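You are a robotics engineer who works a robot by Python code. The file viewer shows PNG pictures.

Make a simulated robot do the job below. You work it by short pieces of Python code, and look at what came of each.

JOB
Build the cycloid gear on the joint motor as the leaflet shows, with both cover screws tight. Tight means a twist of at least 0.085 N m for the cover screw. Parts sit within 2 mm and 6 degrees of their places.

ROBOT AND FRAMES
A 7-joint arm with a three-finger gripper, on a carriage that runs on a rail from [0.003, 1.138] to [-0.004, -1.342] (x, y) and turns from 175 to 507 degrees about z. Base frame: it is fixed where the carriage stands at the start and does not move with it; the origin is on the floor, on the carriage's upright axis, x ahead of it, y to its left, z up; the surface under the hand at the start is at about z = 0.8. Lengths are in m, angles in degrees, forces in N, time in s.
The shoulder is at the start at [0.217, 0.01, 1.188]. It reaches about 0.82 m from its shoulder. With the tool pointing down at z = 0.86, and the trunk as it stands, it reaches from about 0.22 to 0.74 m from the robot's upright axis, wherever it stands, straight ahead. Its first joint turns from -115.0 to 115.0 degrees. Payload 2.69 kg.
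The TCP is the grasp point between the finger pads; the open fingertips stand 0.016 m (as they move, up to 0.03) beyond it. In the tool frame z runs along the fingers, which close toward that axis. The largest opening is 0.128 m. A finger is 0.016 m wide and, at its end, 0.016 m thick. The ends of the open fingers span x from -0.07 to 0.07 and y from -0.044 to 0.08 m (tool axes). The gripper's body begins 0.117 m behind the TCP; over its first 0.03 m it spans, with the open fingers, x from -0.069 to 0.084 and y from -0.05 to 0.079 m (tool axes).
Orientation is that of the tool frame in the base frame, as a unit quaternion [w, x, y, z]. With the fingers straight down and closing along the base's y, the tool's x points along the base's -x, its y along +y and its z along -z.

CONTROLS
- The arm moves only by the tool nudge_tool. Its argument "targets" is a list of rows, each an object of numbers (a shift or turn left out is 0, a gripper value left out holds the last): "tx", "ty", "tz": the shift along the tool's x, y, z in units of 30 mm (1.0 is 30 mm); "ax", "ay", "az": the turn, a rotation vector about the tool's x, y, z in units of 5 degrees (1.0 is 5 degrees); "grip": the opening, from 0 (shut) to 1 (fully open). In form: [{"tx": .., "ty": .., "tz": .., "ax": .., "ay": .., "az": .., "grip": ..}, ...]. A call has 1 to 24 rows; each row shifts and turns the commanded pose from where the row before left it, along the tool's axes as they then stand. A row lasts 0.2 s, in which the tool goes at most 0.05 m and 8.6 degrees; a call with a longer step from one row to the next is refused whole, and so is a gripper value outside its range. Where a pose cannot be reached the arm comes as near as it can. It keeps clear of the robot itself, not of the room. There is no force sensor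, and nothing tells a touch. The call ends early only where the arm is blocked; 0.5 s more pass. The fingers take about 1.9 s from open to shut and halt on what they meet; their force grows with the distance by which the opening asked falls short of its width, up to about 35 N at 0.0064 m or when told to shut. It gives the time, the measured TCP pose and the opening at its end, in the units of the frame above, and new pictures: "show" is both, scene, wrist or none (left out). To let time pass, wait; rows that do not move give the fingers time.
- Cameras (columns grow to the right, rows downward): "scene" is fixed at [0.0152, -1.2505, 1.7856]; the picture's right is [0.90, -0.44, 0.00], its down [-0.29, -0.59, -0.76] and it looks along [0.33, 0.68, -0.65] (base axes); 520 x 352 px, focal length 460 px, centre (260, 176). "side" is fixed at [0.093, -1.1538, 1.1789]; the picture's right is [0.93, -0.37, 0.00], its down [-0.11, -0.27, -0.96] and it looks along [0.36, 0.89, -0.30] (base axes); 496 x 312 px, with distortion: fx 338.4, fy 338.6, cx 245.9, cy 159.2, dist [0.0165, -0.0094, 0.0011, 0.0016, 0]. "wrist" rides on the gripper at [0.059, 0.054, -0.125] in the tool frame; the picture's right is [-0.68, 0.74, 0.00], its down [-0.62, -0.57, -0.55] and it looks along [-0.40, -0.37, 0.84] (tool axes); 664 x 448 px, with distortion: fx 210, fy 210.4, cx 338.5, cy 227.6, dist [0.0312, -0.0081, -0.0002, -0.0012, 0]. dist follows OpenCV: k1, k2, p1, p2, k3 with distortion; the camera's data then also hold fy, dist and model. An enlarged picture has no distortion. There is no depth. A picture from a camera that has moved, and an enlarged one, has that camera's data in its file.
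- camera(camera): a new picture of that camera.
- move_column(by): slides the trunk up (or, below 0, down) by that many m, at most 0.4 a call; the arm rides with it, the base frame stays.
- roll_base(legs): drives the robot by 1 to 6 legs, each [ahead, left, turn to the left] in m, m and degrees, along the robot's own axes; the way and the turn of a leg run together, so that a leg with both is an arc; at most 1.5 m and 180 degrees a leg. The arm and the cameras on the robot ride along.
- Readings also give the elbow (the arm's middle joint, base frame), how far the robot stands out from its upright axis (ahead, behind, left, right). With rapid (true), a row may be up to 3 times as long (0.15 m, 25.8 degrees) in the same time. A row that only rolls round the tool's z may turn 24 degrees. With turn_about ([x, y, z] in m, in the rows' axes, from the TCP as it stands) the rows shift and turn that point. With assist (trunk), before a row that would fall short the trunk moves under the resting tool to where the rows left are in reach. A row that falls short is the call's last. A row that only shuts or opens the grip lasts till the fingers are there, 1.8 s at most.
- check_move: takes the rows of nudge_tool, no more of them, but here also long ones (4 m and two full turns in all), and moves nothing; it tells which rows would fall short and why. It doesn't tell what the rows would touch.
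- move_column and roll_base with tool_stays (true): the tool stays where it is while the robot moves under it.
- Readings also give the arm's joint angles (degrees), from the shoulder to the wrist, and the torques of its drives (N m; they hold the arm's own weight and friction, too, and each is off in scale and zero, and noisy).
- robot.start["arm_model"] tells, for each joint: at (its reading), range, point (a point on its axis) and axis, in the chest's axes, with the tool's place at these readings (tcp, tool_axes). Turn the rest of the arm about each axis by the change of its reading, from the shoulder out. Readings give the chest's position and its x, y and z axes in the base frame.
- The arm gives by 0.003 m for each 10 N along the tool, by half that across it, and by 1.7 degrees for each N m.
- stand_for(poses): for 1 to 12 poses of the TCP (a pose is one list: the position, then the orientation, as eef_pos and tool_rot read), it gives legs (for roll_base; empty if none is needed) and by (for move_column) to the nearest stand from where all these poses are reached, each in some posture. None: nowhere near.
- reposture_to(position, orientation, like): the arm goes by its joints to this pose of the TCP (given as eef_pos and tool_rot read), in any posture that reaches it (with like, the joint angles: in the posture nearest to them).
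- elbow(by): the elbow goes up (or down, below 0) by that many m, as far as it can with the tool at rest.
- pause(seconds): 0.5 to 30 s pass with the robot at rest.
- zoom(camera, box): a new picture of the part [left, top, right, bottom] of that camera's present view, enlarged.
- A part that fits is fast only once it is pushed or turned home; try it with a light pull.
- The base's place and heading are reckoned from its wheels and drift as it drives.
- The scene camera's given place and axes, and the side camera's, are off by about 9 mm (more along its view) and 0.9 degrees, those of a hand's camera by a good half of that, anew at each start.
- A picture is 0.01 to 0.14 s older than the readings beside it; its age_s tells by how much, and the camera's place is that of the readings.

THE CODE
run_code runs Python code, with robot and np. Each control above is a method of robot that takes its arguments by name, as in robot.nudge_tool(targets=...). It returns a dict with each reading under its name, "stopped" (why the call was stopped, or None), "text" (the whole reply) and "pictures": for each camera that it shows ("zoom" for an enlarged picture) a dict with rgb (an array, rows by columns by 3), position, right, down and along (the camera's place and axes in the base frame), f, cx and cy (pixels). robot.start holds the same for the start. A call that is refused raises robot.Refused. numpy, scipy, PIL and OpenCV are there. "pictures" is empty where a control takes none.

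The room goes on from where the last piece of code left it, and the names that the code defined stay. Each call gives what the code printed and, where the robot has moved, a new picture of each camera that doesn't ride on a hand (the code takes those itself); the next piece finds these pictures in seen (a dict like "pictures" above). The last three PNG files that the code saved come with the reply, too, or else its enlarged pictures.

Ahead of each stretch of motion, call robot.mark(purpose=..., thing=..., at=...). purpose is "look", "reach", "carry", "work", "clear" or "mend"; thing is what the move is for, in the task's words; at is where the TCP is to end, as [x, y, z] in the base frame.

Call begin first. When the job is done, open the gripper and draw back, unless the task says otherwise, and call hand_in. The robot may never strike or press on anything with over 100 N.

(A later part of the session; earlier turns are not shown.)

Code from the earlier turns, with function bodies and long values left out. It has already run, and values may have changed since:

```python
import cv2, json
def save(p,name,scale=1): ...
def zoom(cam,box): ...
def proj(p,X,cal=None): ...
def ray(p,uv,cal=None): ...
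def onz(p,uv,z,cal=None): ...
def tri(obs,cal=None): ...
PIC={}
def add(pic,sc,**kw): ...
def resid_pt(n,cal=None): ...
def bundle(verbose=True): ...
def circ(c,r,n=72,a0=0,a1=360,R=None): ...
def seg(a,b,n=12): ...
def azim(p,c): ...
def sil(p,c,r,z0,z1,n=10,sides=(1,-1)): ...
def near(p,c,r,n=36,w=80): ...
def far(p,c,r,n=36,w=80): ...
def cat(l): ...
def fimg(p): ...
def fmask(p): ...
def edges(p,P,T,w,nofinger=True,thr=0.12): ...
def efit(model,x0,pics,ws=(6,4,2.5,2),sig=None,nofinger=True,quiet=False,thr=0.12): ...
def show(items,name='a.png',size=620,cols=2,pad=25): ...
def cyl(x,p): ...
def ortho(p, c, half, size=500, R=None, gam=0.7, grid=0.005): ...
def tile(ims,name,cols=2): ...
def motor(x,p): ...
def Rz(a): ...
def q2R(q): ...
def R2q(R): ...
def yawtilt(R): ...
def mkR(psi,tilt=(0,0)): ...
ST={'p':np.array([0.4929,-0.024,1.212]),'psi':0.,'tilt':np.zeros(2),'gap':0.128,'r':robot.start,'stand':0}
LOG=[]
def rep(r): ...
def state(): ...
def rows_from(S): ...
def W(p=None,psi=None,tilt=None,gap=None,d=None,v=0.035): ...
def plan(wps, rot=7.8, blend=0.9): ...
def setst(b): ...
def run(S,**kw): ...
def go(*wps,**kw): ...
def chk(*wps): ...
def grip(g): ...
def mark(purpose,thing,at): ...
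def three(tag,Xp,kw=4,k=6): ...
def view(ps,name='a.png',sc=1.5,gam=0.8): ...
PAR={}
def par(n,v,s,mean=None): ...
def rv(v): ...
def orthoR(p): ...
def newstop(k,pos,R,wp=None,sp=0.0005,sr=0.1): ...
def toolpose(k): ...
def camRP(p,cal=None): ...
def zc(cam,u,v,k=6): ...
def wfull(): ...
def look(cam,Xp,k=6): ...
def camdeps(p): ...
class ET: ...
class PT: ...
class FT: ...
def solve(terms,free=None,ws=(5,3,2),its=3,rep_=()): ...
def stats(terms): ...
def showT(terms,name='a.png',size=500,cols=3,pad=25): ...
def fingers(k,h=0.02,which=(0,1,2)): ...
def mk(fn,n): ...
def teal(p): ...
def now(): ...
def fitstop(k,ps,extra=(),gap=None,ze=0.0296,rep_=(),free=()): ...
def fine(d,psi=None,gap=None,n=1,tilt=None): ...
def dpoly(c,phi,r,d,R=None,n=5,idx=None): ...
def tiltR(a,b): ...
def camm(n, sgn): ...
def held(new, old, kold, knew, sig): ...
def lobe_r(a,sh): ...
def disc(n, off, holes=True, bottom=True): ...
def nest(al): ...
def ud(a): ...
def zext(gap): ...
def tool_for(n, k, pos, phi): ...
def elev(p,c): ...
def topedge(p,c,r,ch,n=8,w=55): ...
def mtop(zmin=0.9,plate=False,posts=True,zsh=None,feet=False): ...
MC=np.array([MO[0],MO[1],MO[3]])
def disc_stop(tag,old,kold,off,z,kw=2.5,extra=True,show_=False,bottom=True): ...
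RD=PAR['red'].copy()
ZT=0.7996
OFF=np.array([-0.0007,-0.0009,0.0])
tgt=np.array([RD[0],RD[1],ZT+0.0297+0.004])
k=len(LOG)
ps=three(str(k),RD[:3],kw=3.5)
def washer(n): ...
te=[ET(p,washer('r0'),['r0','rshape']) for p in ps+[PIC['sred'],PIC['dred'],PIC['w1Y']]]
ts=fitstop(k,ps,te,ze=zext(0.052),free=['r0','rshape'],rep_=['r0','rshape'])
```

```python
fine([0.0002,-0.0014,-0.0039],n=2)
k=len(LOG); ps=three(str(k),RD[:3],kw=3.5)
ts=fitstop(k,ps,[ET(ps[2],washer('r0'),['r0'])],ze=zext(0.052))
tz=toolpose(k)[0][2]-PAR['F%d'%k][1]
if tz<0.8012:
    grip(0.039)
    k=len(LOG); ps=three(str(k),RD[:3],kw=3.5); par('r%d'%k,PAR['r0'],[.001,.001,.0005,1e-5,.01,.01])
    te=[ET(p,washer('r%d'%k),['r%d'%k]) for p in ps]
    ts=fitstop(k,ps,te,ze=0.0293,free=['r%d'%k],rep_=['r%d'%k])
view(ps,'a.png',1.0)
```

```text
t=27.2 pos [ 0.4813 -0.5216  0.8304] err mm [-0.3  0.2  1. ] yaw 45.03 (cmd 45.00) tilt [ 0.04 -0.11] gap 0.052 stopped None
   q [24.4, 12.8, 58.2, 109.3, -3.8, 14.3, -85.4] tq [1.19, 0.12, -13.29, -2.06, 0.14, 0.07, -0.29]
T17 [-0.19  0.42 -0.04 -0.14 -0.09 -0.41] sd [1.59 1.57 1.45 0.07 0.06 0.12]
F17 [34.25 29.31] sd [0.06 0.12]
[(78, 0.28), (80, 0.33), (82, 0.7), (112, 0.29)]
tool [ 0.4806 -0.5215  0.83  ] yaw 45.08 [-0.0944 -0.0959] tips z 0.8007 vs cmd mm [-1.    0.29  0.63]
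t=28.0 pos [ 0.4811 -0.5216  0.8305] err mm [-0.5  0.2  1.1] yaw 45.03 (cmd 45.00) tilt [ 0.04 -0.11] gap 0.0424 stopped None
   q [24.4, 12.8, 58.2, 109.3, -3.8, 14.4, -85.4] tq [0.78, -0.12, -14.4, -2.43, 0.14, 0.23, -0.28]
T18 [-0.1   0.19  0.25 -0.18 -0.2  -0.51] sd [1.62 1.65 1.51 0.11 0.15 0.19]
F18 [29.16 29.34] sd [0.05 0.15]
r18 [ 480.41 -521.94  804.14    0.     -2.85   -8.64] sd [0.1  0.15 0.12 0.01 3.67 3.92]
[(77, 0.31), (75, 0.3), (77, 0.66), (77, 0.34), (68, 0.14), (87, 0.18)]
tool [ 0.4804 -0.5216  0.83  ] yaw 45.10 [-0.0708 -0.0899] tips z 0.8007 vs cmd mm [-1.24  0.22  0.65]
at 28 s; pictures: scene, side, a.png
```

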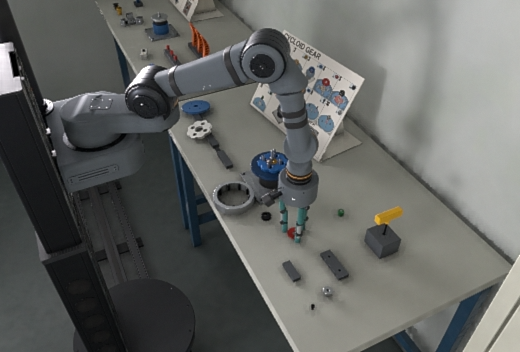

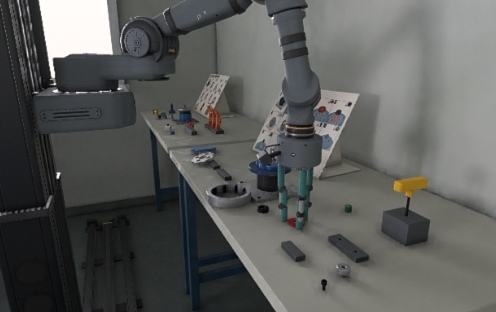

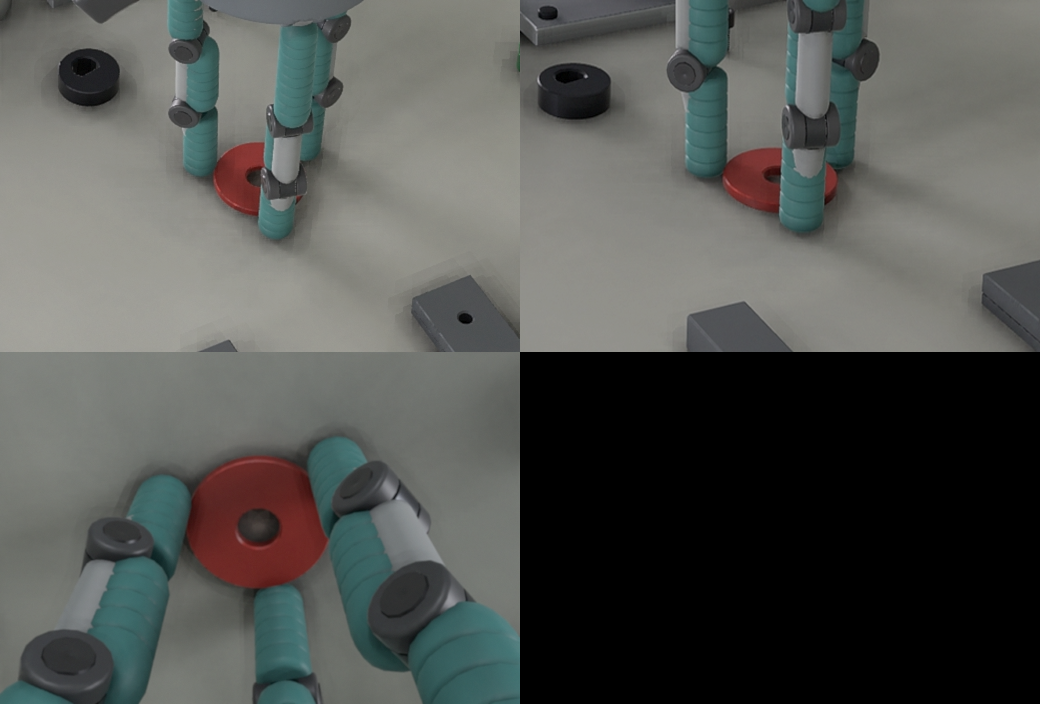

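```python
OFF=np.array([-0.0009,-0.0008,0.0])
t1=np.array([MC[0],MC[1]+0.0002,0.9345]); kr=k
mark('carry','red spacer',t1-[0,0,.005])
go(W(d=[0,0.002,0.03],v=0.02),W([0.495,-0.44,0.955]),W([0.512,-0.345,0.978]),W(t1-OFF+[0,0,0.042],v=0.03),W(t1-OFF+[0,0,0.028],v=0.012),W(t1-OFF,v=0.012))
def part_stop(tag,kold,mdl,z,kw=3.5,tm=None,show_=False,sig=[.001,.001,.001,.02,.01,.01],sc=1.0):
    k=len(LOG); ps=three(str(k),[MC[0],MC[1],z],kw=kw); n=tag+str(k)
    held(n,tag+str(kold),kold,k,sig)
    te=[ET(p,mdl(n),[n]) for p in ps]; tm=[ET(ps[2],tm or mtop(0.9),['motor'],1.0)]
    ts=fitstop(k,ps,te+tm,ze=zext(ST['r']['finger_gap'])-.0003,free=[n]); print(n,np.degrees(PAR[n][3:]),'rel motor',(PAR[n][:3]-MC)*1000,'top z %.4f'%PAR[n][2],'below tcp %.1f'%((toolpose(k)[0][2]-PAR[n][2])*1000))
    if show_: showT(te+tm,'a.png',cols=2,size=500)
    else: view(ps,'a.png',sc)
    return k
k=part_stop('r',kr,washer,0.905,show_=True,tm=mtop(0.885,zsh=0.91))
```

```text
t=31.3 pos [ 0.5199 -0.302   0.9352] err mm [0.3 0.2 0.7] yaw 45.03 (cmd 45.00) tilt [-0.11 -0.04] gap 0.0424 stopped None
   q [2.5, 6.6, 35.2, 125.0, -5.9, 22.9, -59.6] tq [0.79, 0.04, -12.02, -2.68, 0.08, 0.07, -0.2]
T19 [ 0.31  1.22 -0.88 -0.17 -0.86 -0.48] sd [1.39 1.54 1.28 0.08 0.05 0.13]
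F19 [29.04 29.23] sd [0.06 0.15]
[(77, 0.48), (81, 0.55), (71, 0.55), (65, 0.48), (53, 0.29), (81, 0.52), (104, 0.41)]
tool [ 0.5191 -0.302   0.935 ] yaw 44.96 [-0.0555 -0.0038] tips z 0.9058 vs cmd mm [-0.48  0.26  0.54]
r19 [-0.0843 -0.1223 -0.8455] rel motor [ 0.1569  0.9773 10.3404] top z 0.9093 below tcp 25.7
at 31 s; pictures: scene, side, a.png
```

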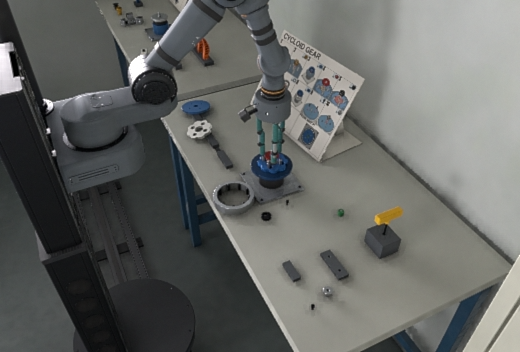

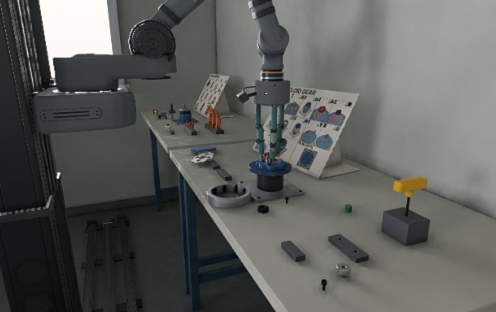

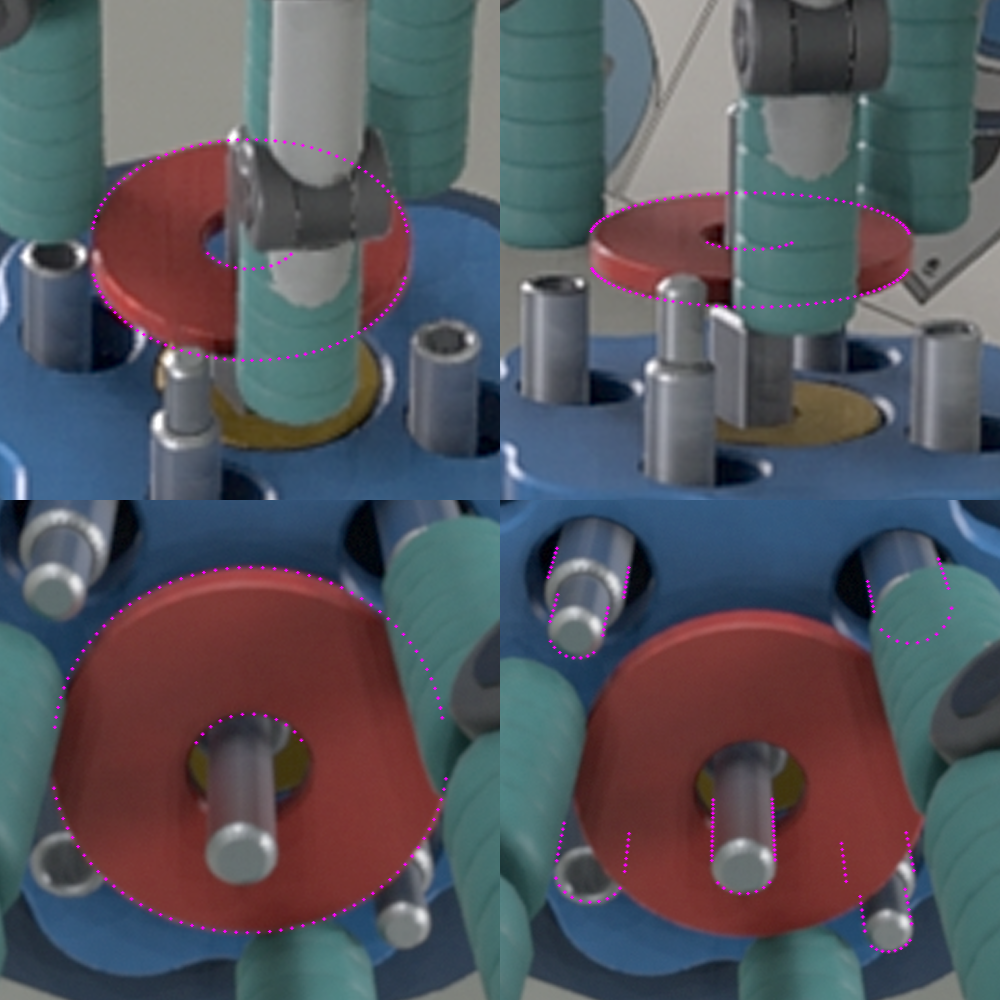

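```python
go(W(d=[-0.0001,-0.0011,-0.003],v=0.004),W(d=[0,0,-0.0034],v=0.003))
k=part_stop('r',k,washer,0.9,show_=False,tm=mtop(0.885,zsh=0.905))
```

```text
t=32.1 pos [ 0.5195 -0.3029  0.9298] err mm [0.  0.4 1.7] yaw 45.03 (cmd 45.00) tilt [-0.06 -0.15] gap 0.0424 stopped None
   q [2.6, 6.7, 36.4, 124.8, -5.3, 21.6, -59.7] tq [1.48, -0.28, -9.58, -1.25, -0.07, 0.36, -0.29]
T20 [ 0.83  0.36 -0.71  0.22 -0.38 -0.19] sd [1.37 1.54 1.22 0.07 0.04 0.13]
F20 [29.04 29.45] sd [0.06 0.15]
[(77, 0.43), (80, 0.66), (70, 0.54), (69, 0.43), (53, 0.32), (82, 0.43), (105, 0.33)]
tool [ 0.5198 -0.3026  0.9297] yaw 45.01 [-0.0061 -0.1111] tips z 0.9002 vs cmd mm [0.26 0.79 1.59]
r20 [ 0.0007 -0.0153 -1.1961] rel motor [0.9025 0.3002 4.9411] top z 0.9039 below tcp 25.8
at 32 s; pictures: scene, side, a.png
```

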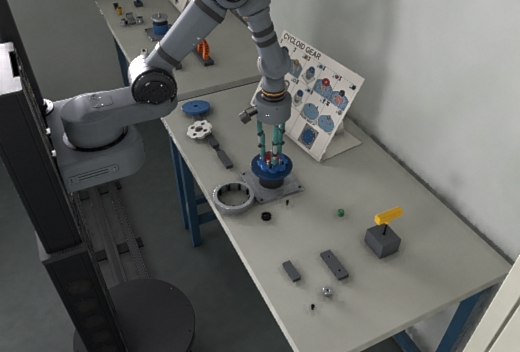

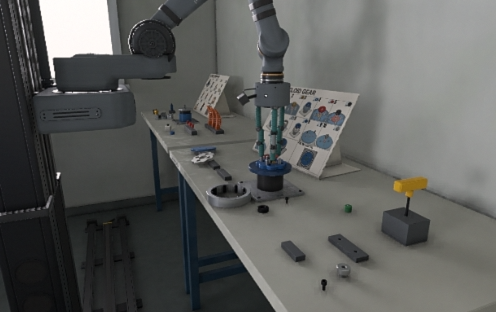

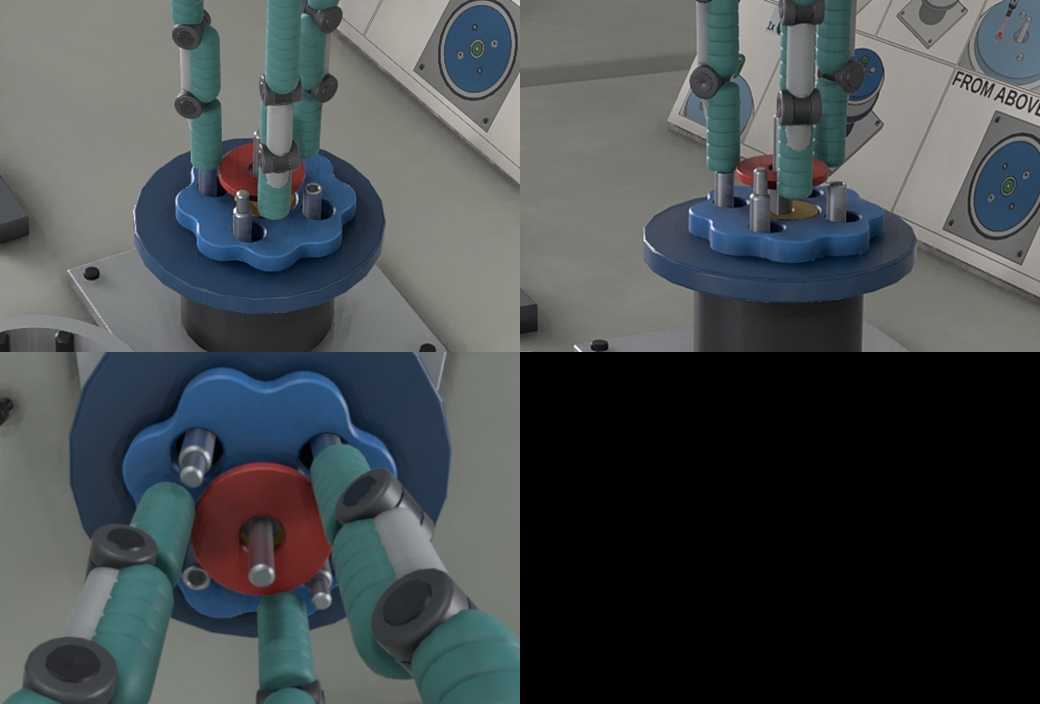

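```python
fine([-0.0005,0.0001,0.0011])
k=part_stop('r',k,washer,0.9,show_=False,tm=mtop(0.885,zsh=0.905))
if np.hypot(*(PAR['r%d'%k][:2]-MC[:2]))<0.0008:
    mark('clear','red spacer',ST['p']); grip(0.048)
    k=len(LOG); ps=three(str(k),MC-[0,0,.008],kw=3.5); view(ps,'a.png',1.3)
```

```text
t=32.6 pos [ 0.5194 -0.3032  0.9302] err mm [0.4 0.  1. ] yaw 45.03 (cmd 45.00) tilt [ 0.04 -0.11] gap 0.0424 stopped None
   q [2.7, 6.6, 36.3, 125.0, -5.2, 21.6, -59.8] tq [0.69, 0.36, -10.65, -1.95, -0.07, 0.18, -0.26]
T21 [ 1.31  0.16 -0.69 -0.26 -0.27 -0.87] sd [1.36 1.55 1.21 0.07 0.04 0.13]
F21 [29.05 29.37] sd [0.06 0.15]
[(77, 0.39), (79, 0.37), (69, 0.57), (64, 0.45), (53, 0.32), (82, 0.42), (106, 0.31)]
tool [ 0.5188 -0.3029  0.9296] yaw 45.01 [ 0.0539 -0.0647] tips z 0.9002 vs cmd mm [-0.19  0.36  0.36]
r21 [ 0.0442 -0.0579 -1.254 ] rel motor [-0.1225  0.0481  4.9428] top z 0.9039 below tcp 25.6
t=33.1 pos [ 0.5193 -0.3033  0.9301] err mm [ 0.3 -0.1  0.9] yaw 45.03 (cmd 45.00) tilt [ 0.04 -0.11] gap 0.0475 stopped None
   q [2.7, 6.6, 36.3, 125.0, -5.2, 21.6, -59.9] tq [0.27, 0.1, -11.94, -2.64, 0.02, 0.04, -0.18]
at 33 s; pictures: scene, side, a.png
```

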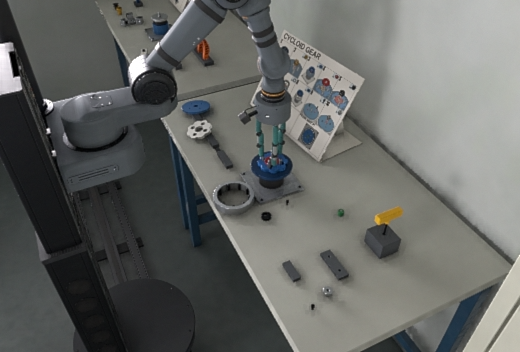

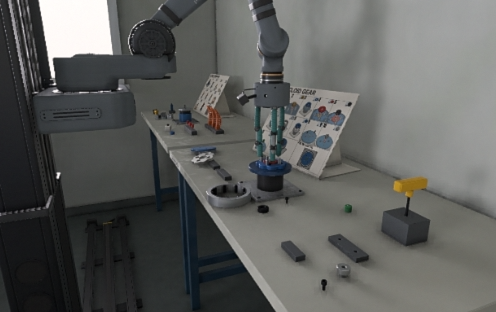

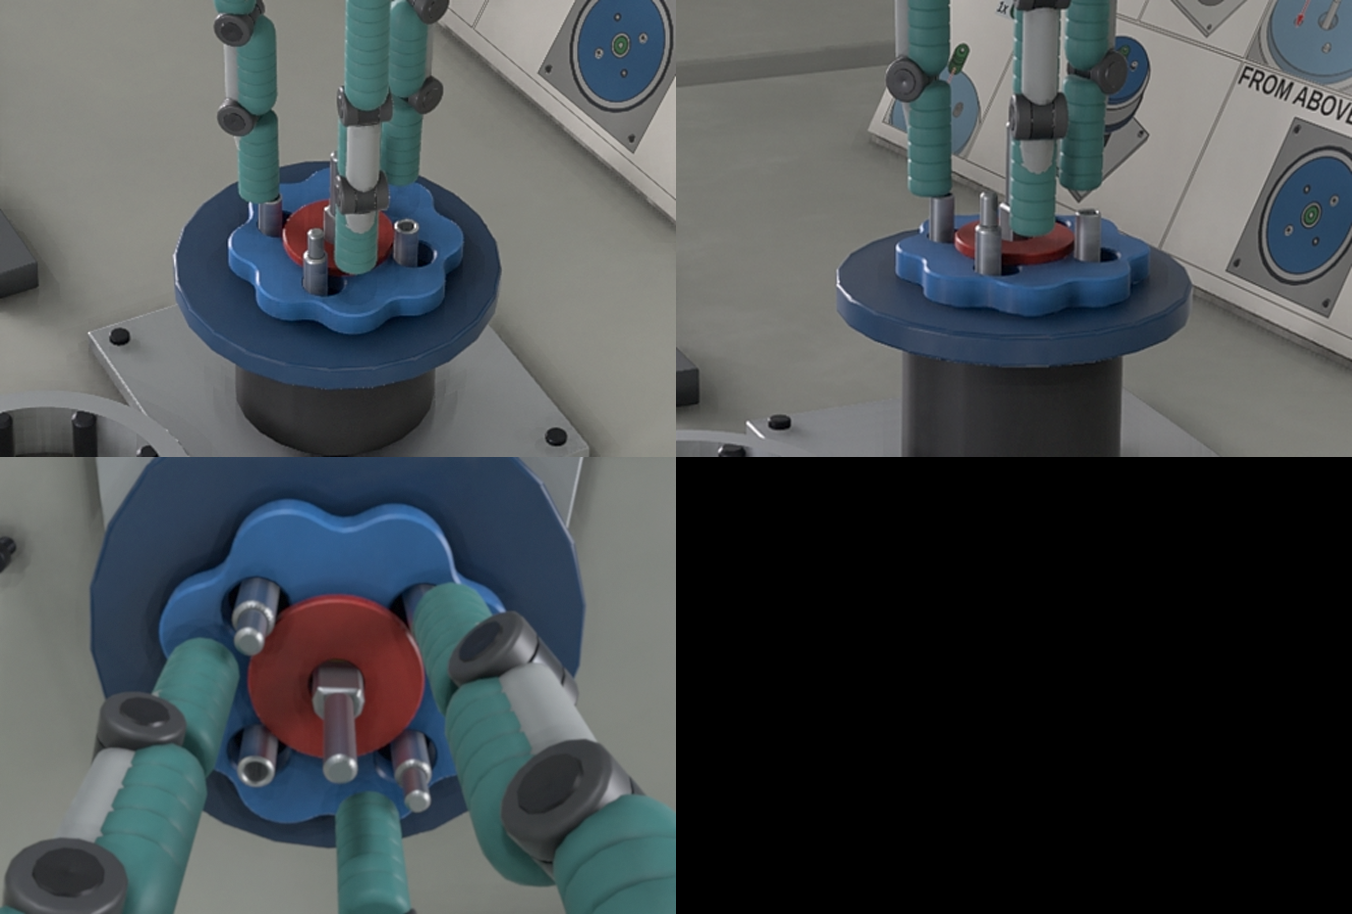

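```python
par('rS',[MC[0],MC[1],0.889,0,0,0],[.001,.001,.002,1e-5,.01,.01])
te=[ET(p,washer('rS'),['rS']) for p in ps]
ts=fitstop(k,ps,te+[ET(ps[2],mtop(0.889),['motor'])],ze=.0293,free=['rS'],rep_=['rS'])
K=PAR['black']; par('k0',[K[0],K[1],0.8097,np.radians(281),0,0],[.001,.001,.0003,.1,1e-5,1e-5])
tk=[ET(PIC[n],camm('k0',-1),['k0'],thr=0.08) for n in ('sblack','dblack','w1Y')]
solve(tk,free=['k0'],ws=(3,2,2),rep_=['k0']); phi=np.degrees(PAR['k0'][3]); print(phi)
K=PAR['k0'].copy(); psi=-15+(phi-180)
tgt=np.array([K[0],K[1],0.8045+0.0295]); mark('reach','black cam',tgt)
wps=[W(d=[0,0,0.035],v=0.025),W([0.50,-0.335,0.975],psi=55,gap=0.038),W(tgt-OFF+[0.008,0.008,0.11],psi=psi-6),W(tgt-OFF+[0,0,0.035],psi=psi,v=0.03),W(tgt-OFF+[0,0,0.002],v=0.015)]
chk(*wps); go(*wps)
k=len(LOG); ps=three(str(k),K[:3],kw=4)
tk=tk[:2]+[ET(p,camm('k0',-1),['k0'],thr=0.08) for p in ps]
ts=fitstop(k,ps,tk,ze=.0295,free=['k0'],rep_=['k0']); print(np.degrees(PAR['k0'][3]),'to go',(np.array([*PAR['k0'][:2],tgt[2]])-toolpose(k)[0])*1000); showT(tk[2:]+ts[:3],size=450)
```

```text
T22 [ 0.69  1.09 -1.48 -0.33 -0.23 -0.96] sd [1.31 1.44 1.08 0.07 0.04 0.12]
F22 [32.09 29.3 ] sd [0.06 0.13]
rS [ 518.88 -303.68  888.96    0.      4.61  -20.12] sd [0.06 0.07 0.07 0.01 3.67 3.89]
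[(89, 0.42), (86, 0.51), (73, 0.59), (84, 0.45), (86, 0.28), (100, 0.74), (132, 0.3)]
tool [ 0.5186 -0.303   0.9294] yaw 44.97 [0.0368 0.0055] tips z 0.9001 vs cmd mm [-0.4   0.29  0.2 ]
k0 [ 436.77 -431.26  809.68 4949.5    -0.      0.  ] sd [ 0.07  0.07  0.06 41.68  0.01  0.01]
283.58518972200096
12 rows; every row is in reach
t=35.9 pos [ 0.437  -0.4319  0.8353] err mm [-0.7 -1.4 -0.7] yaw 88.38 (cmd 88.59) tilt [0. 0.] gap 0.0378 stopped None
   q [25.6, 0.9, 53.5, 132.4, 2.1, -6.8, -113.3] tq [0.59, -0.04, -12.22, -0.2, 0.17, 0.06, -0.25]
T23 [ 0.16 -0.78  0.1  -0.09 -0.87  0.95] sd [1.67 1.64 1.57 0.1  0.15 0.2 ]
F23 [26.89 29.63] sd [0.06 0.13]
k0 [ 436.76 -431.11  809.6  4781.11   -0.      0.  ] sd [ 0.08  0.13  0.1  20.06  0.01  0.01]
[(88, 0.52), (90, 0.47), (79, 0.81), (81, 0.51), (81, 0.2), (64, 0.51), (56, 0.18), (109, 0.59)]
tool [ 0.4362 -0.4321  0.8362] yaw 88.38 [-0.0168 -0.0232] tips z 0.8066 vs cmd mm [-1.42 -1.6   0.21]
273.9373997680769 to go [ 0.5078  0.9496 -2.2064]
at 36 s; pictures: scene, side, a.png
```

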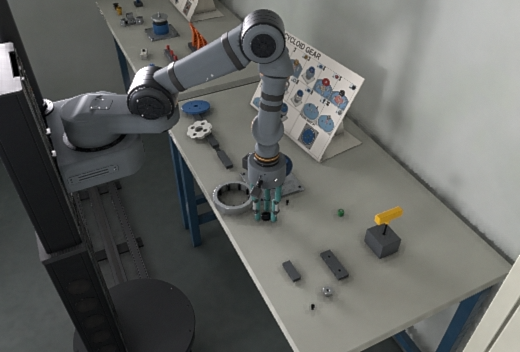

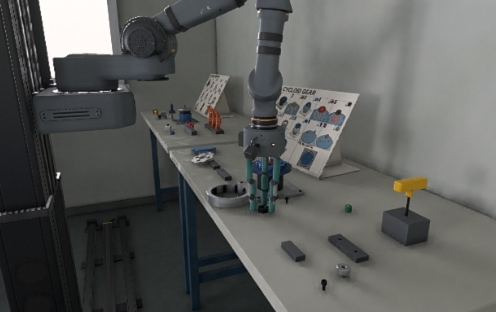

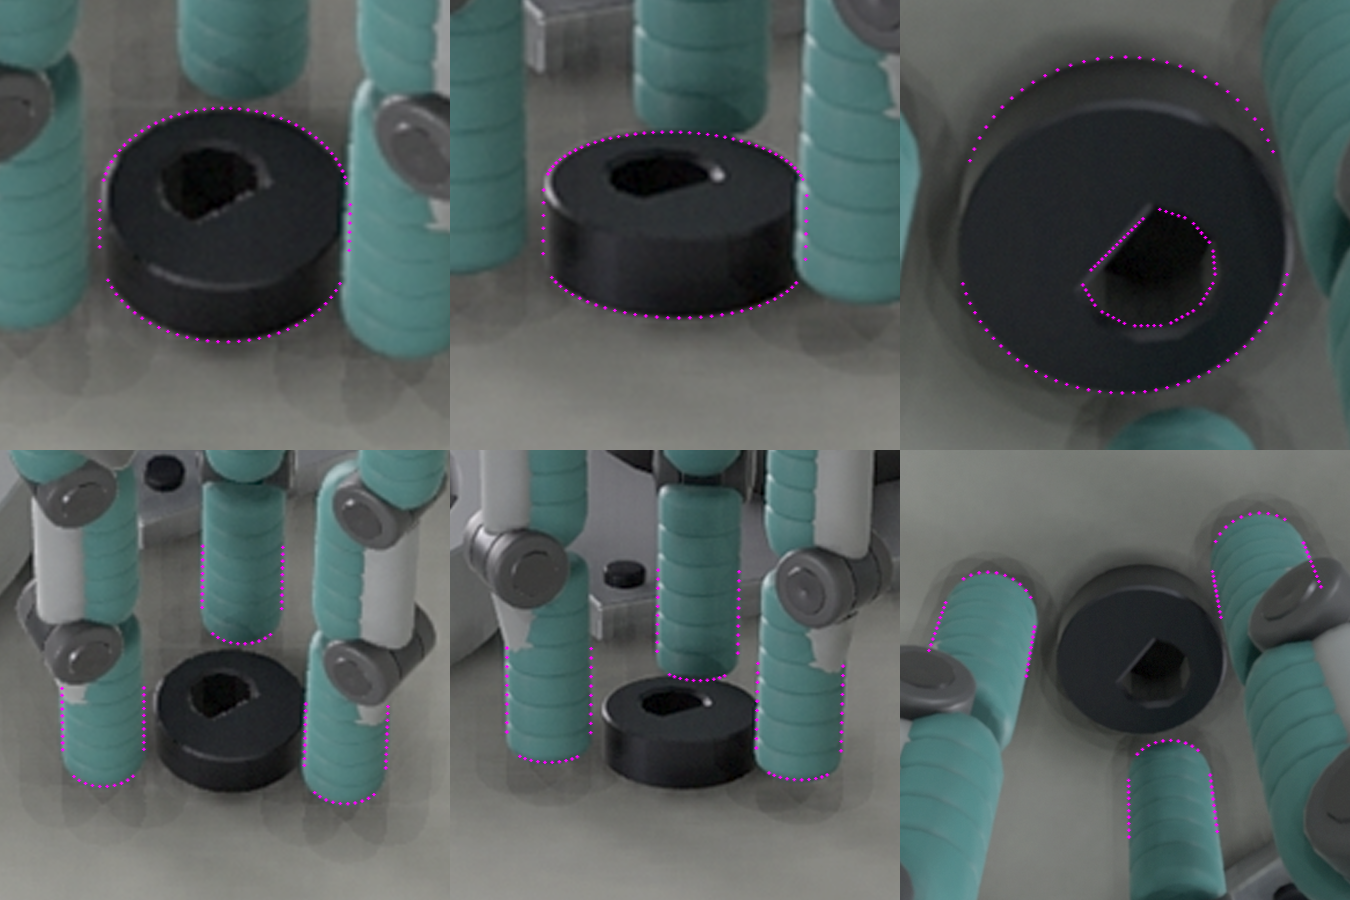

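```python
pz=look('wrist',PAR['k0'][:3],6); PIC['w23z']=pz
def ortho2(ps,c,half,size=700,lo=None,hi=None,R=None,grid=0.005):
    ims=[ortho(p,c,half,size,R,gam=1,grid=0).astype(np.float32) for p in ps]; im=np.mean(ims,0)
    lo=np.percentile(im,1) if lo is None else lo; hi=np.percentile(im,99) if hi is None else hi
    im=(255*np.clip((im-lo)/(hi-lo),0,1)**0.8).astype(np.uint8)
    if grid:
        n=int(half/grid)
        for i in range(-n,n+1):
            for j in range(-n,n+1): cv2.circle(im,(int((size/2+i*grid/half*size/2-.5)*16),int((size/2+j*grid/half*size/2-.5)*16)),32 if i==j==0 else 14,(0,255,255),-1,cv2.LINE_AA,4)
    return im
tile([ortho2([pz],PAR['k0'][:3]-[0,0,.0005],.012,hi=45),ortho2([ps[0],PIC['sblack']],PAR['k0'][:3]-[0,0,.0005],.012,hi=60)],'a.png')
```

```text
at 36 s; pictures: a.png
```

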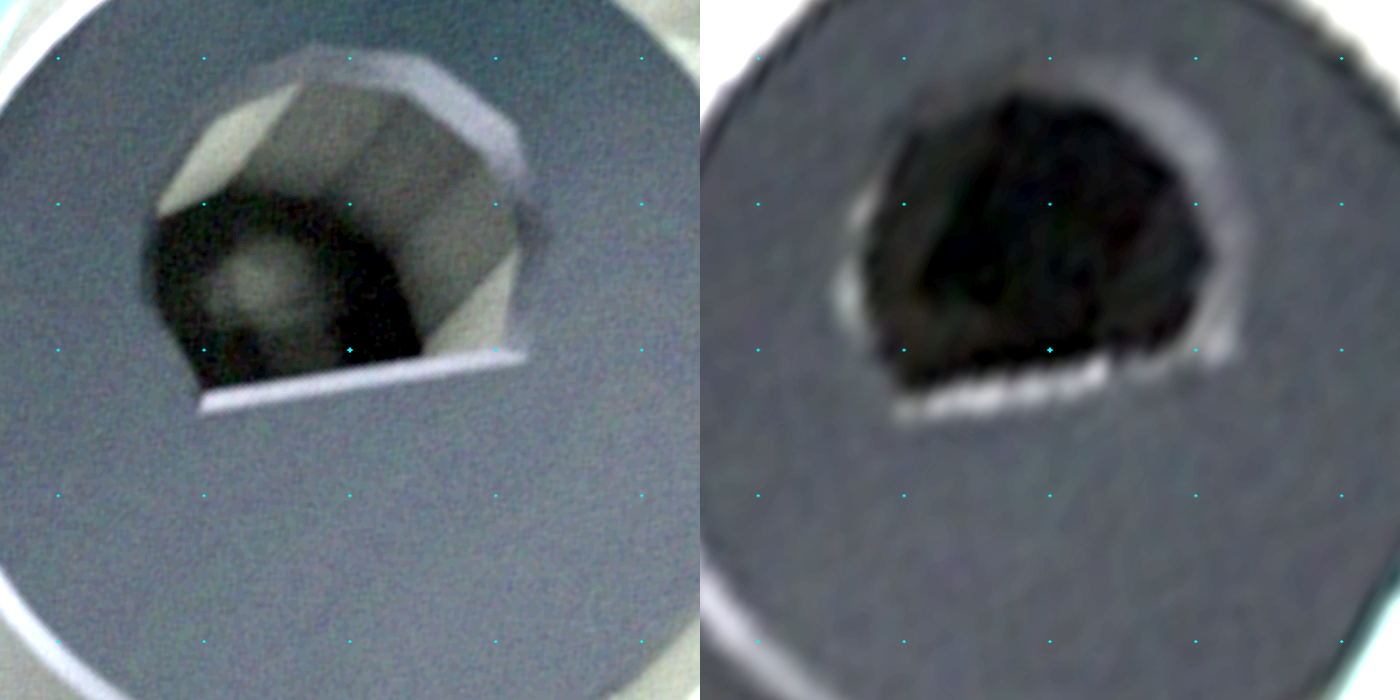

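```python
PAR['k0'][3]=np.radians(278.6)
fine([0.0005,0.001,-0.0022],psi=ST['psi']-4.5,gap=0.0255,n=2)
k=len(LOG); ps=three(str(k),K[:3],kw=6); n='k%d'%k
par(n,PAR['k0'],[.001,.001,.0005,.003,.005,.005])
def camo(n):
    f=camm(n,-1); return lambda p:f(p)[:2] if p['cam']=='wrist' else f(p)
te=[ET(p,camo(n),[n],thr=0.08) for p in ps]
ts=fitstop(k,ps,te,ze=.0293,free=[n],rep_=[n]); kb=k
tile([ortho2([ps[2]],PAR[n][:3]-[0,0,.0005],.012,hi=45),ortho2([ps[0]],PAR[n][:3]-[0,0,.0005],.012,hi=60)],'a.png')
```

```text
t=37.5 pos [ 0.4379 -0.4295  0.8337] err mm [-0.3 -0.  -0.1] yaw 84.09 (cmd 84.09) tilt [-0.16  0.01] gap 0.0291 stopped None
   q [24.8, 1.8, 53.9, 132.3, 2.4, -7.1, -109.3] tq [0.77, -0.02, -11.98, -0.45, 0.01, 0.12, -0.18]
T24 [ 0.54 -0.7   0.49 -0.24 -0.57  0.85] sd [1.7  1.69 1.63 0.12 0.2  0.21]
F24 [22.38 29.41] sd [0.06 0.12]
k24 [ 437.21 -430.03  809.43 4862.49   -4.39    4.24] sd [0.13 0.19 0.15 3.   4.23 4.61]
[(81, 0.61), (82, 0.57), (59, 0.89), (33, 0.26), (35, 0.22), (49, 0.56)]
tool [ 0.4371 -0.4301  0.8342] yaw 84.12 [-0.0896 -0.0462] tips z 0.8048 vs cmd mm [-1.12 -0.64  0.42]
at 38 s; pictures: scene, side, a.png
```

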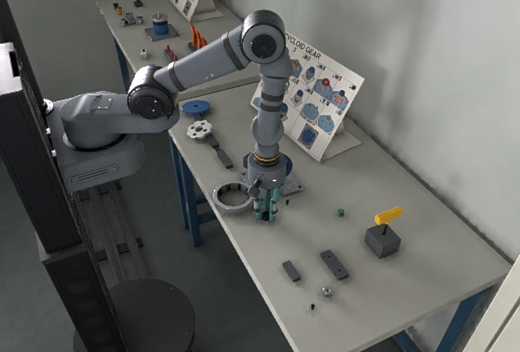

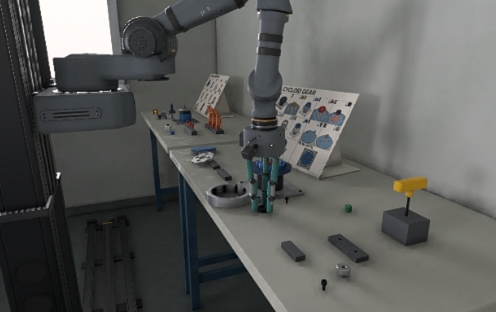

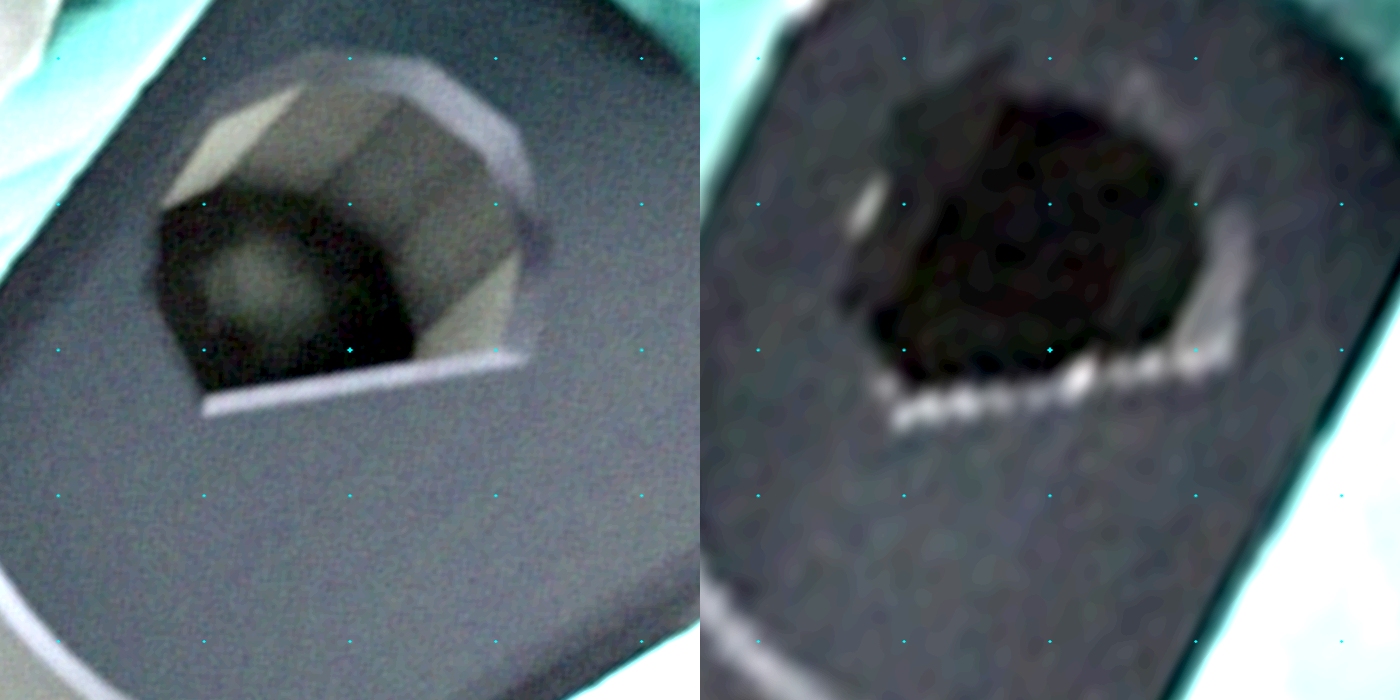

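```python
PAR[n][3]=np.radians(278.8)
t1,psi=tool_for(n,kb,[MC[0]-0.0041,MC[1],0.9128],179.9); print(t1,psi)
OFF=np.array([-0.0006,-0.0002,0.0])
mark('carry','black cam',t1+[.001,0,-.007])
go(W(d=[0.002,0.003,0.05],psi=70),W([0.47,-0.385,0.965],psi=32),W(t1-OFF+[-.005,-.008,0.046],psi=psi+4),W(t1-OFF+[0,0,0.034],psi=psi,v=0.015),W(t1-OFF+[0,0,0.015],v=0.01),W(t1-OFF+[0.0006,0,0],v=0.008))
k=part_stop('k',kb,camo,0.905,kw=4,show_=True,tm=mtop(0.889,zsh=0.912),sig=[.001,.001,.001,.003,.005,.005])
```

```text
[ 0.5145 -0.3031  0.9376] -14.814810277999044
t=41.6 pos [ 0.5139 -0.3013  0.9366] err mm [-1.8  1.6 -1. ] yaw -14.70 (cmd -14.81) tilt [-0.21  0.14] gap 0.0291 stopped None
   q [-4.9, 17.9, 34.9, 125.0, -6.3, 23.3, -3.5] tq [1.05, 0.0, -12.18, -2.79, 0.1, 0.05, -0.27]
T25 [-0.44 -0.51 -0.31  0.03 -0.64  0.31] sd [1.61 1.53 1.43 0.06 0.08 0.18]
F25 [22.35 29.24] sd [0.07 0.17]
[(67, 0.88), (67, 0.67), (65, 1.16), (35, 0.54), (35, 0.53), (46, 0.34), (60, 0.26)]
tool [ 0.5141 -0.302   0.9372] yaw -14.72 [-0.2326  0.0698] tips z 0.9079 vs cmd mm [-1.64  0.89 -0.43]
k25 [179.9847   0.2006   0.1721] rel motor [-4.5281  1.3375 14.0807] top z 0.9130 below tcp 24.1
at 42 s; pictures: scene, side, a.png
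```

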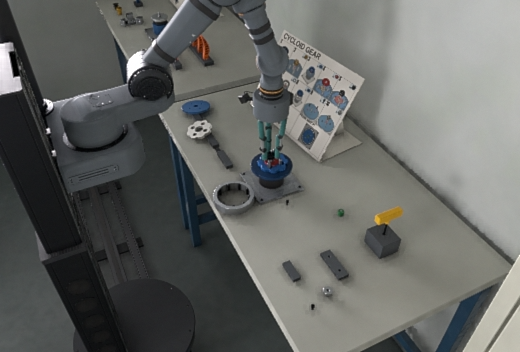

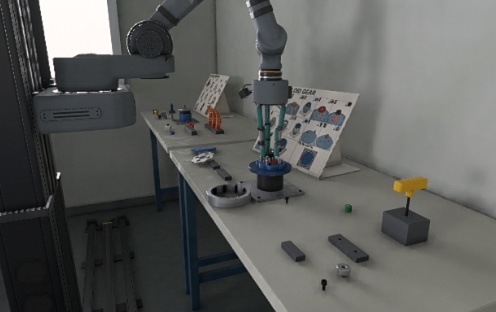

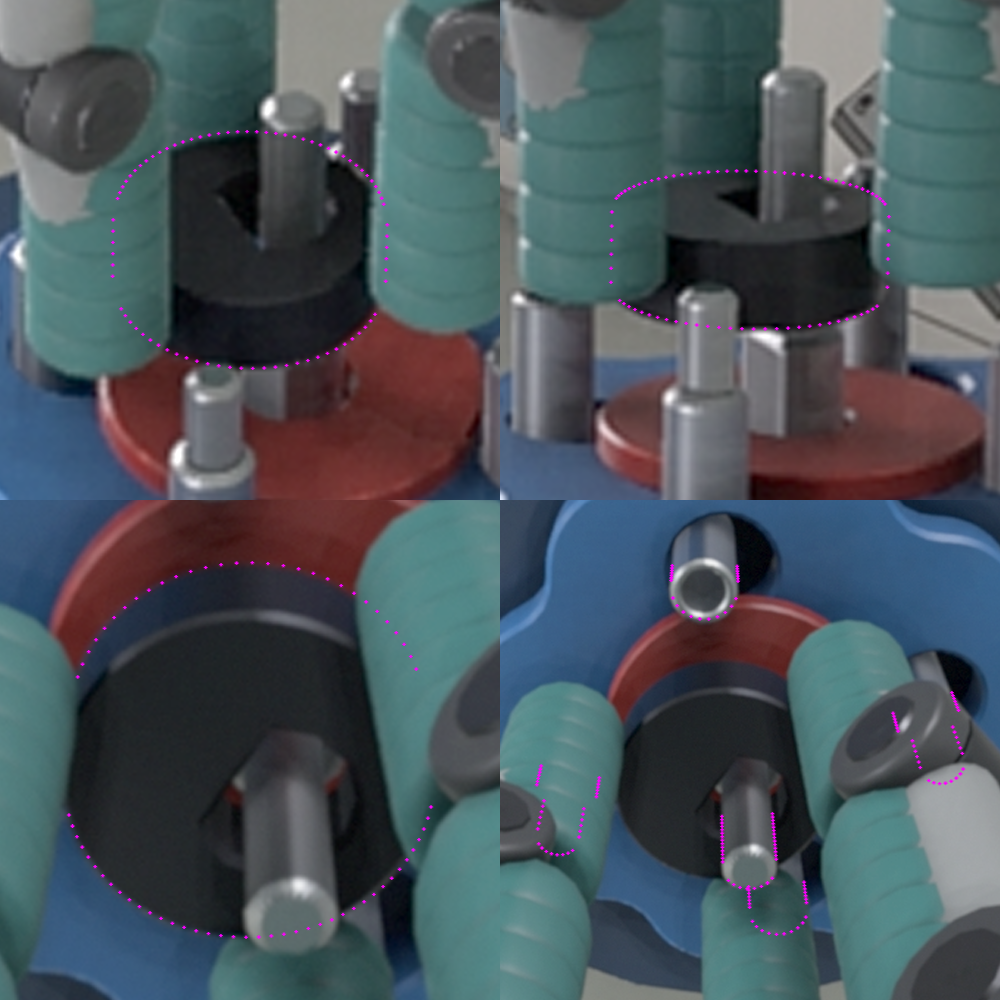

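```python
go(W(d=[0.0015,-0.0015,-0.0026],v=0.003))
kw_=dict(kw=4,tm=mtop(0.889,zsh=0.912),sig=[.001,.001,.001,.003,.005,.005])
k=part_stop('k',k,camo,0.905,**kw_)
e=PAR['k%d'%k][:3]-MC-[-0.003,0,0]; tz=toolpose(k)[0][2]-0.0293
if np.hypot(*e[:2])<0.0013:
    go(W(d=[-e[0],-e[1],-0.001],v=0.003),W(d=[0,0,0.9006-tz+0.001],v=0.003))
    k=part_stop('k',k,camo,0.9,**kw_)
```

```text
t=42.4 pos [ 0.5164 -0.3034  0.9357] err mm [-0.8  1.   0.7] yaw -14.70 (cmd -14.81) tilt [-0.08  0.24] gap 0.0291 stopped None
   q [-4.8, 17.8, 35.5, 124.4, -6.3, 23.4, -3.7] tq [0.97, -0.29, -12.03, -3.21, 0.11, 0.1, -0.22]
T26 [-0.07 -0.6  -0.9  -0.68  0.08  0.42] sd [1.59 1.51 1.38 0.06 0.08 0.17]
F26 [22.45 29.  ] sd [0.08 0.17]
[(67, 0.91), (63, 0.72), (64, 1.04), (33, 0.42), (36, 0.3), (47, 0.6), (66, 0.24)]
tool [ 0.516  -0.3032  0.9354] yaw -14.68 [-0.1192  0.1657] tips z 0.9064 vs cmd mm [-1.29  1.18  0.4 ]
k26 [-179.9304    0.3683    0.352 ] rel motor [-2.8167  0.2174 12.4397] top z 0.9114 below tcp 24.0
t=43.3 pos [ 0.5163 -0.3038  0.9305] err mm [-0.8  0.8  1. ] yaw -14.59 (cmd -14.81) tilt [-0.08  0.24] gap 0.0291 stopped None
   q [-4.7, 17.9, 36.4, 124.5, -5.8, 22.2, -3.8] tq [1.84, 0.33, -11.88, -3.07, 0.0, 0.08, -0.26]
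T27 [-0.18 -0.22 -0.79 -0.32 -0.47  0.28] sd [1.62 1.52 1.4  0.06 0.08 0.17]
F27 [22.41 29.16] sd [0.07 0.16]
[(65, 0.66), (60, 0.51), (65, 1.1), (33, 0.61), (35, 0.35), (51, 0.47), (64, 0.33)]
tool [ 0.5158 -0.3035  0.9303] yaw -14.59 [-0.1129  0.1709] tips z 0.9011 vs cmd mm [-1.31  1.05  0.76]
k27 [-179.7919    0.3993    0.4156] rel motor [-3.0473 -0.2437  7.0294] top z 0.9060 below tcp 24.3
at 43 s; pictures: scene, side, a.png
```

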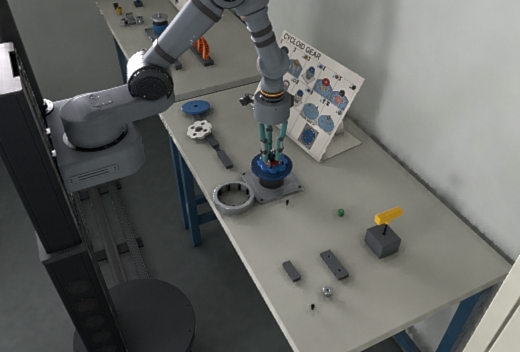

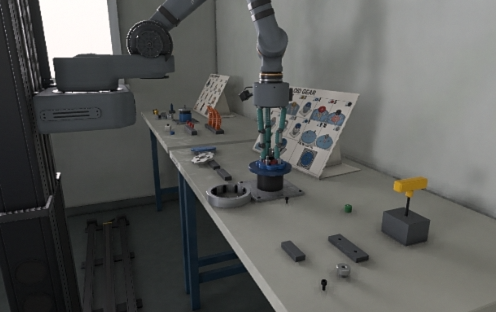

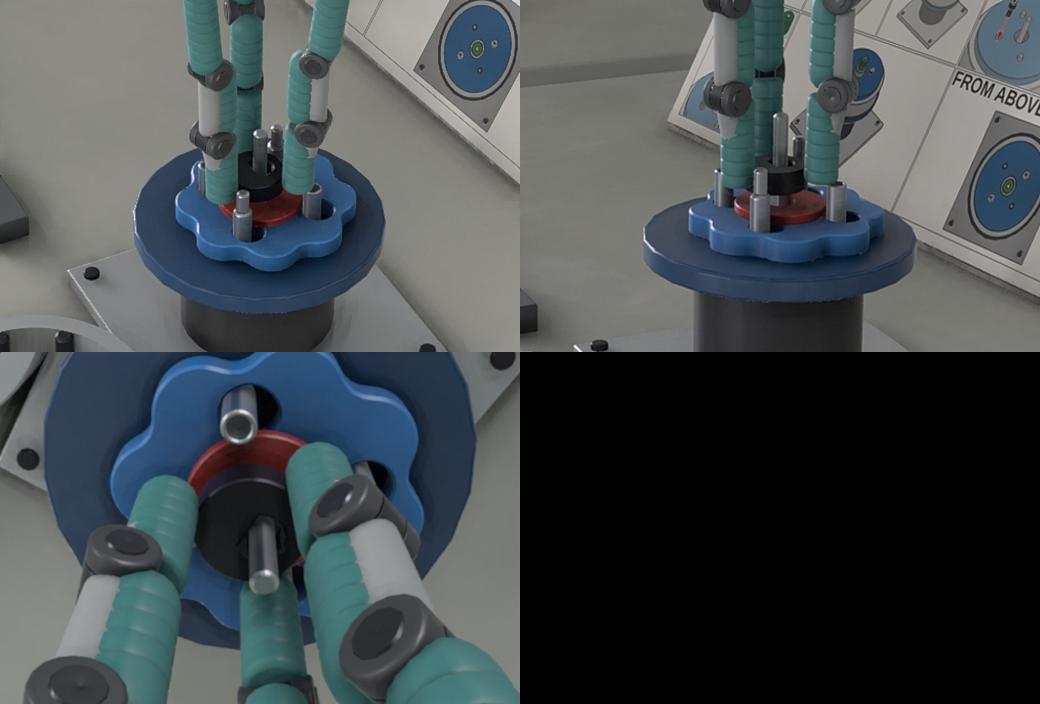

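```python
mark('clear','black cam',ST['p']); grip(0.0345)
k=len(LOG); ps=three(str(k),MC-[0,0,.003],kw=4)
par('kS',[MC[0]-.003,MC[1],0.899,np.pi,0,0],[.001,.001,.002,1e-3,.005,.005])
te=[ET(p,camo('kS'),['kS'],thr=.08) for p in ps]
ts=fitstop(k,ps,te+[ET(ps[2],mtop(0.889),['motor'])],ze=.0293,free=['kS'],rep_=['kS']); view(ps,'a.png',1.2)
Pw=np.array([PAR['p_w%d'%i] for i in (1,2,3,4)]); c=Pw.mean(0); nrm=np.cross(Pw[0]-Pw[2],Pw[3]-Pw[1]); nrm/=np.linalg.norm(nrm); nrm*=np.sign(nrm[2]); ax=np.cross([0,0,1],nrm); tl=ax/np.linalg.norm(ax)*np.arccos(nrm[2])
v=rv(tl).T@(Pw[1]-Pw[3]); par('w0',[*c,np.arctan2(v[1],v[0]),tl[0],tl[1]],[.002,.002,.002,.05,.05,.05])
PIC['sW']=look('scene',c); PIC['dW']=look('side',c)
tw=[ET(PIC[n],disc('w0',0),['w0']) for n in ('sB','dB','wB','sW','dW')]
solve(tw,free=['w0'],ws=(5,3,2),rep_=['w0']); stats(tw); print(np.degrees(PAR['w0'][3:])); showT(tw,'b.png',size=500)
```

```text
t=43.9 pos [ 0.5158 -0.3055  0.9301] err mm [-1.3 -0.9  0.6] yaw -14.59 (cmd -14.81) tilt [0. 0.] gap 0.0345 stopped None
   q [-4.6, 17.9, 36.4, 124.6, -5.6, 22.0, -4.0] tq [1.06, 0.08, -11.67, -2.6, 0.11, 0.08, -0.19]
T28 [ 0.58  0.14 -0.29 -0.06  0.46  0.17] sd [1.59 1.49 1.25 0.06 0.07 0.16]
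F28 [25.53 29.4 ] sd [0.07 0.15]
kS [ 515.71 -303.09  898.69 3141.59    2.38   -1.92] sd [0.07 0.08 0.07 1.   4.1  4.43]
[(73, 0.33), (76, 0.34), (65, 0.86), (56, 0.47), (58, 0.32), (53, 0.51), (63, 0.19)]
tool [ 0.5154 -0.3049  0.9299] yaw -14.61 [-0.0203  0.0646] tips z 0.9005 vs cmd mm [-1.7  -0.3   0.44]
w0 [ 406.11   37.42  820.4   618.8     0.17 -265.22] sd [0.04 0.05 0.04 1.71 1.12 1.54]
[(218, 0.14), (218, 0.26), (212, 0.45), (220, 0.22), (220, 0.23)]
[ 35.4546   0.0097 -15.1959]
at 44 s; pictures: scene, side, a.png, b.png
```

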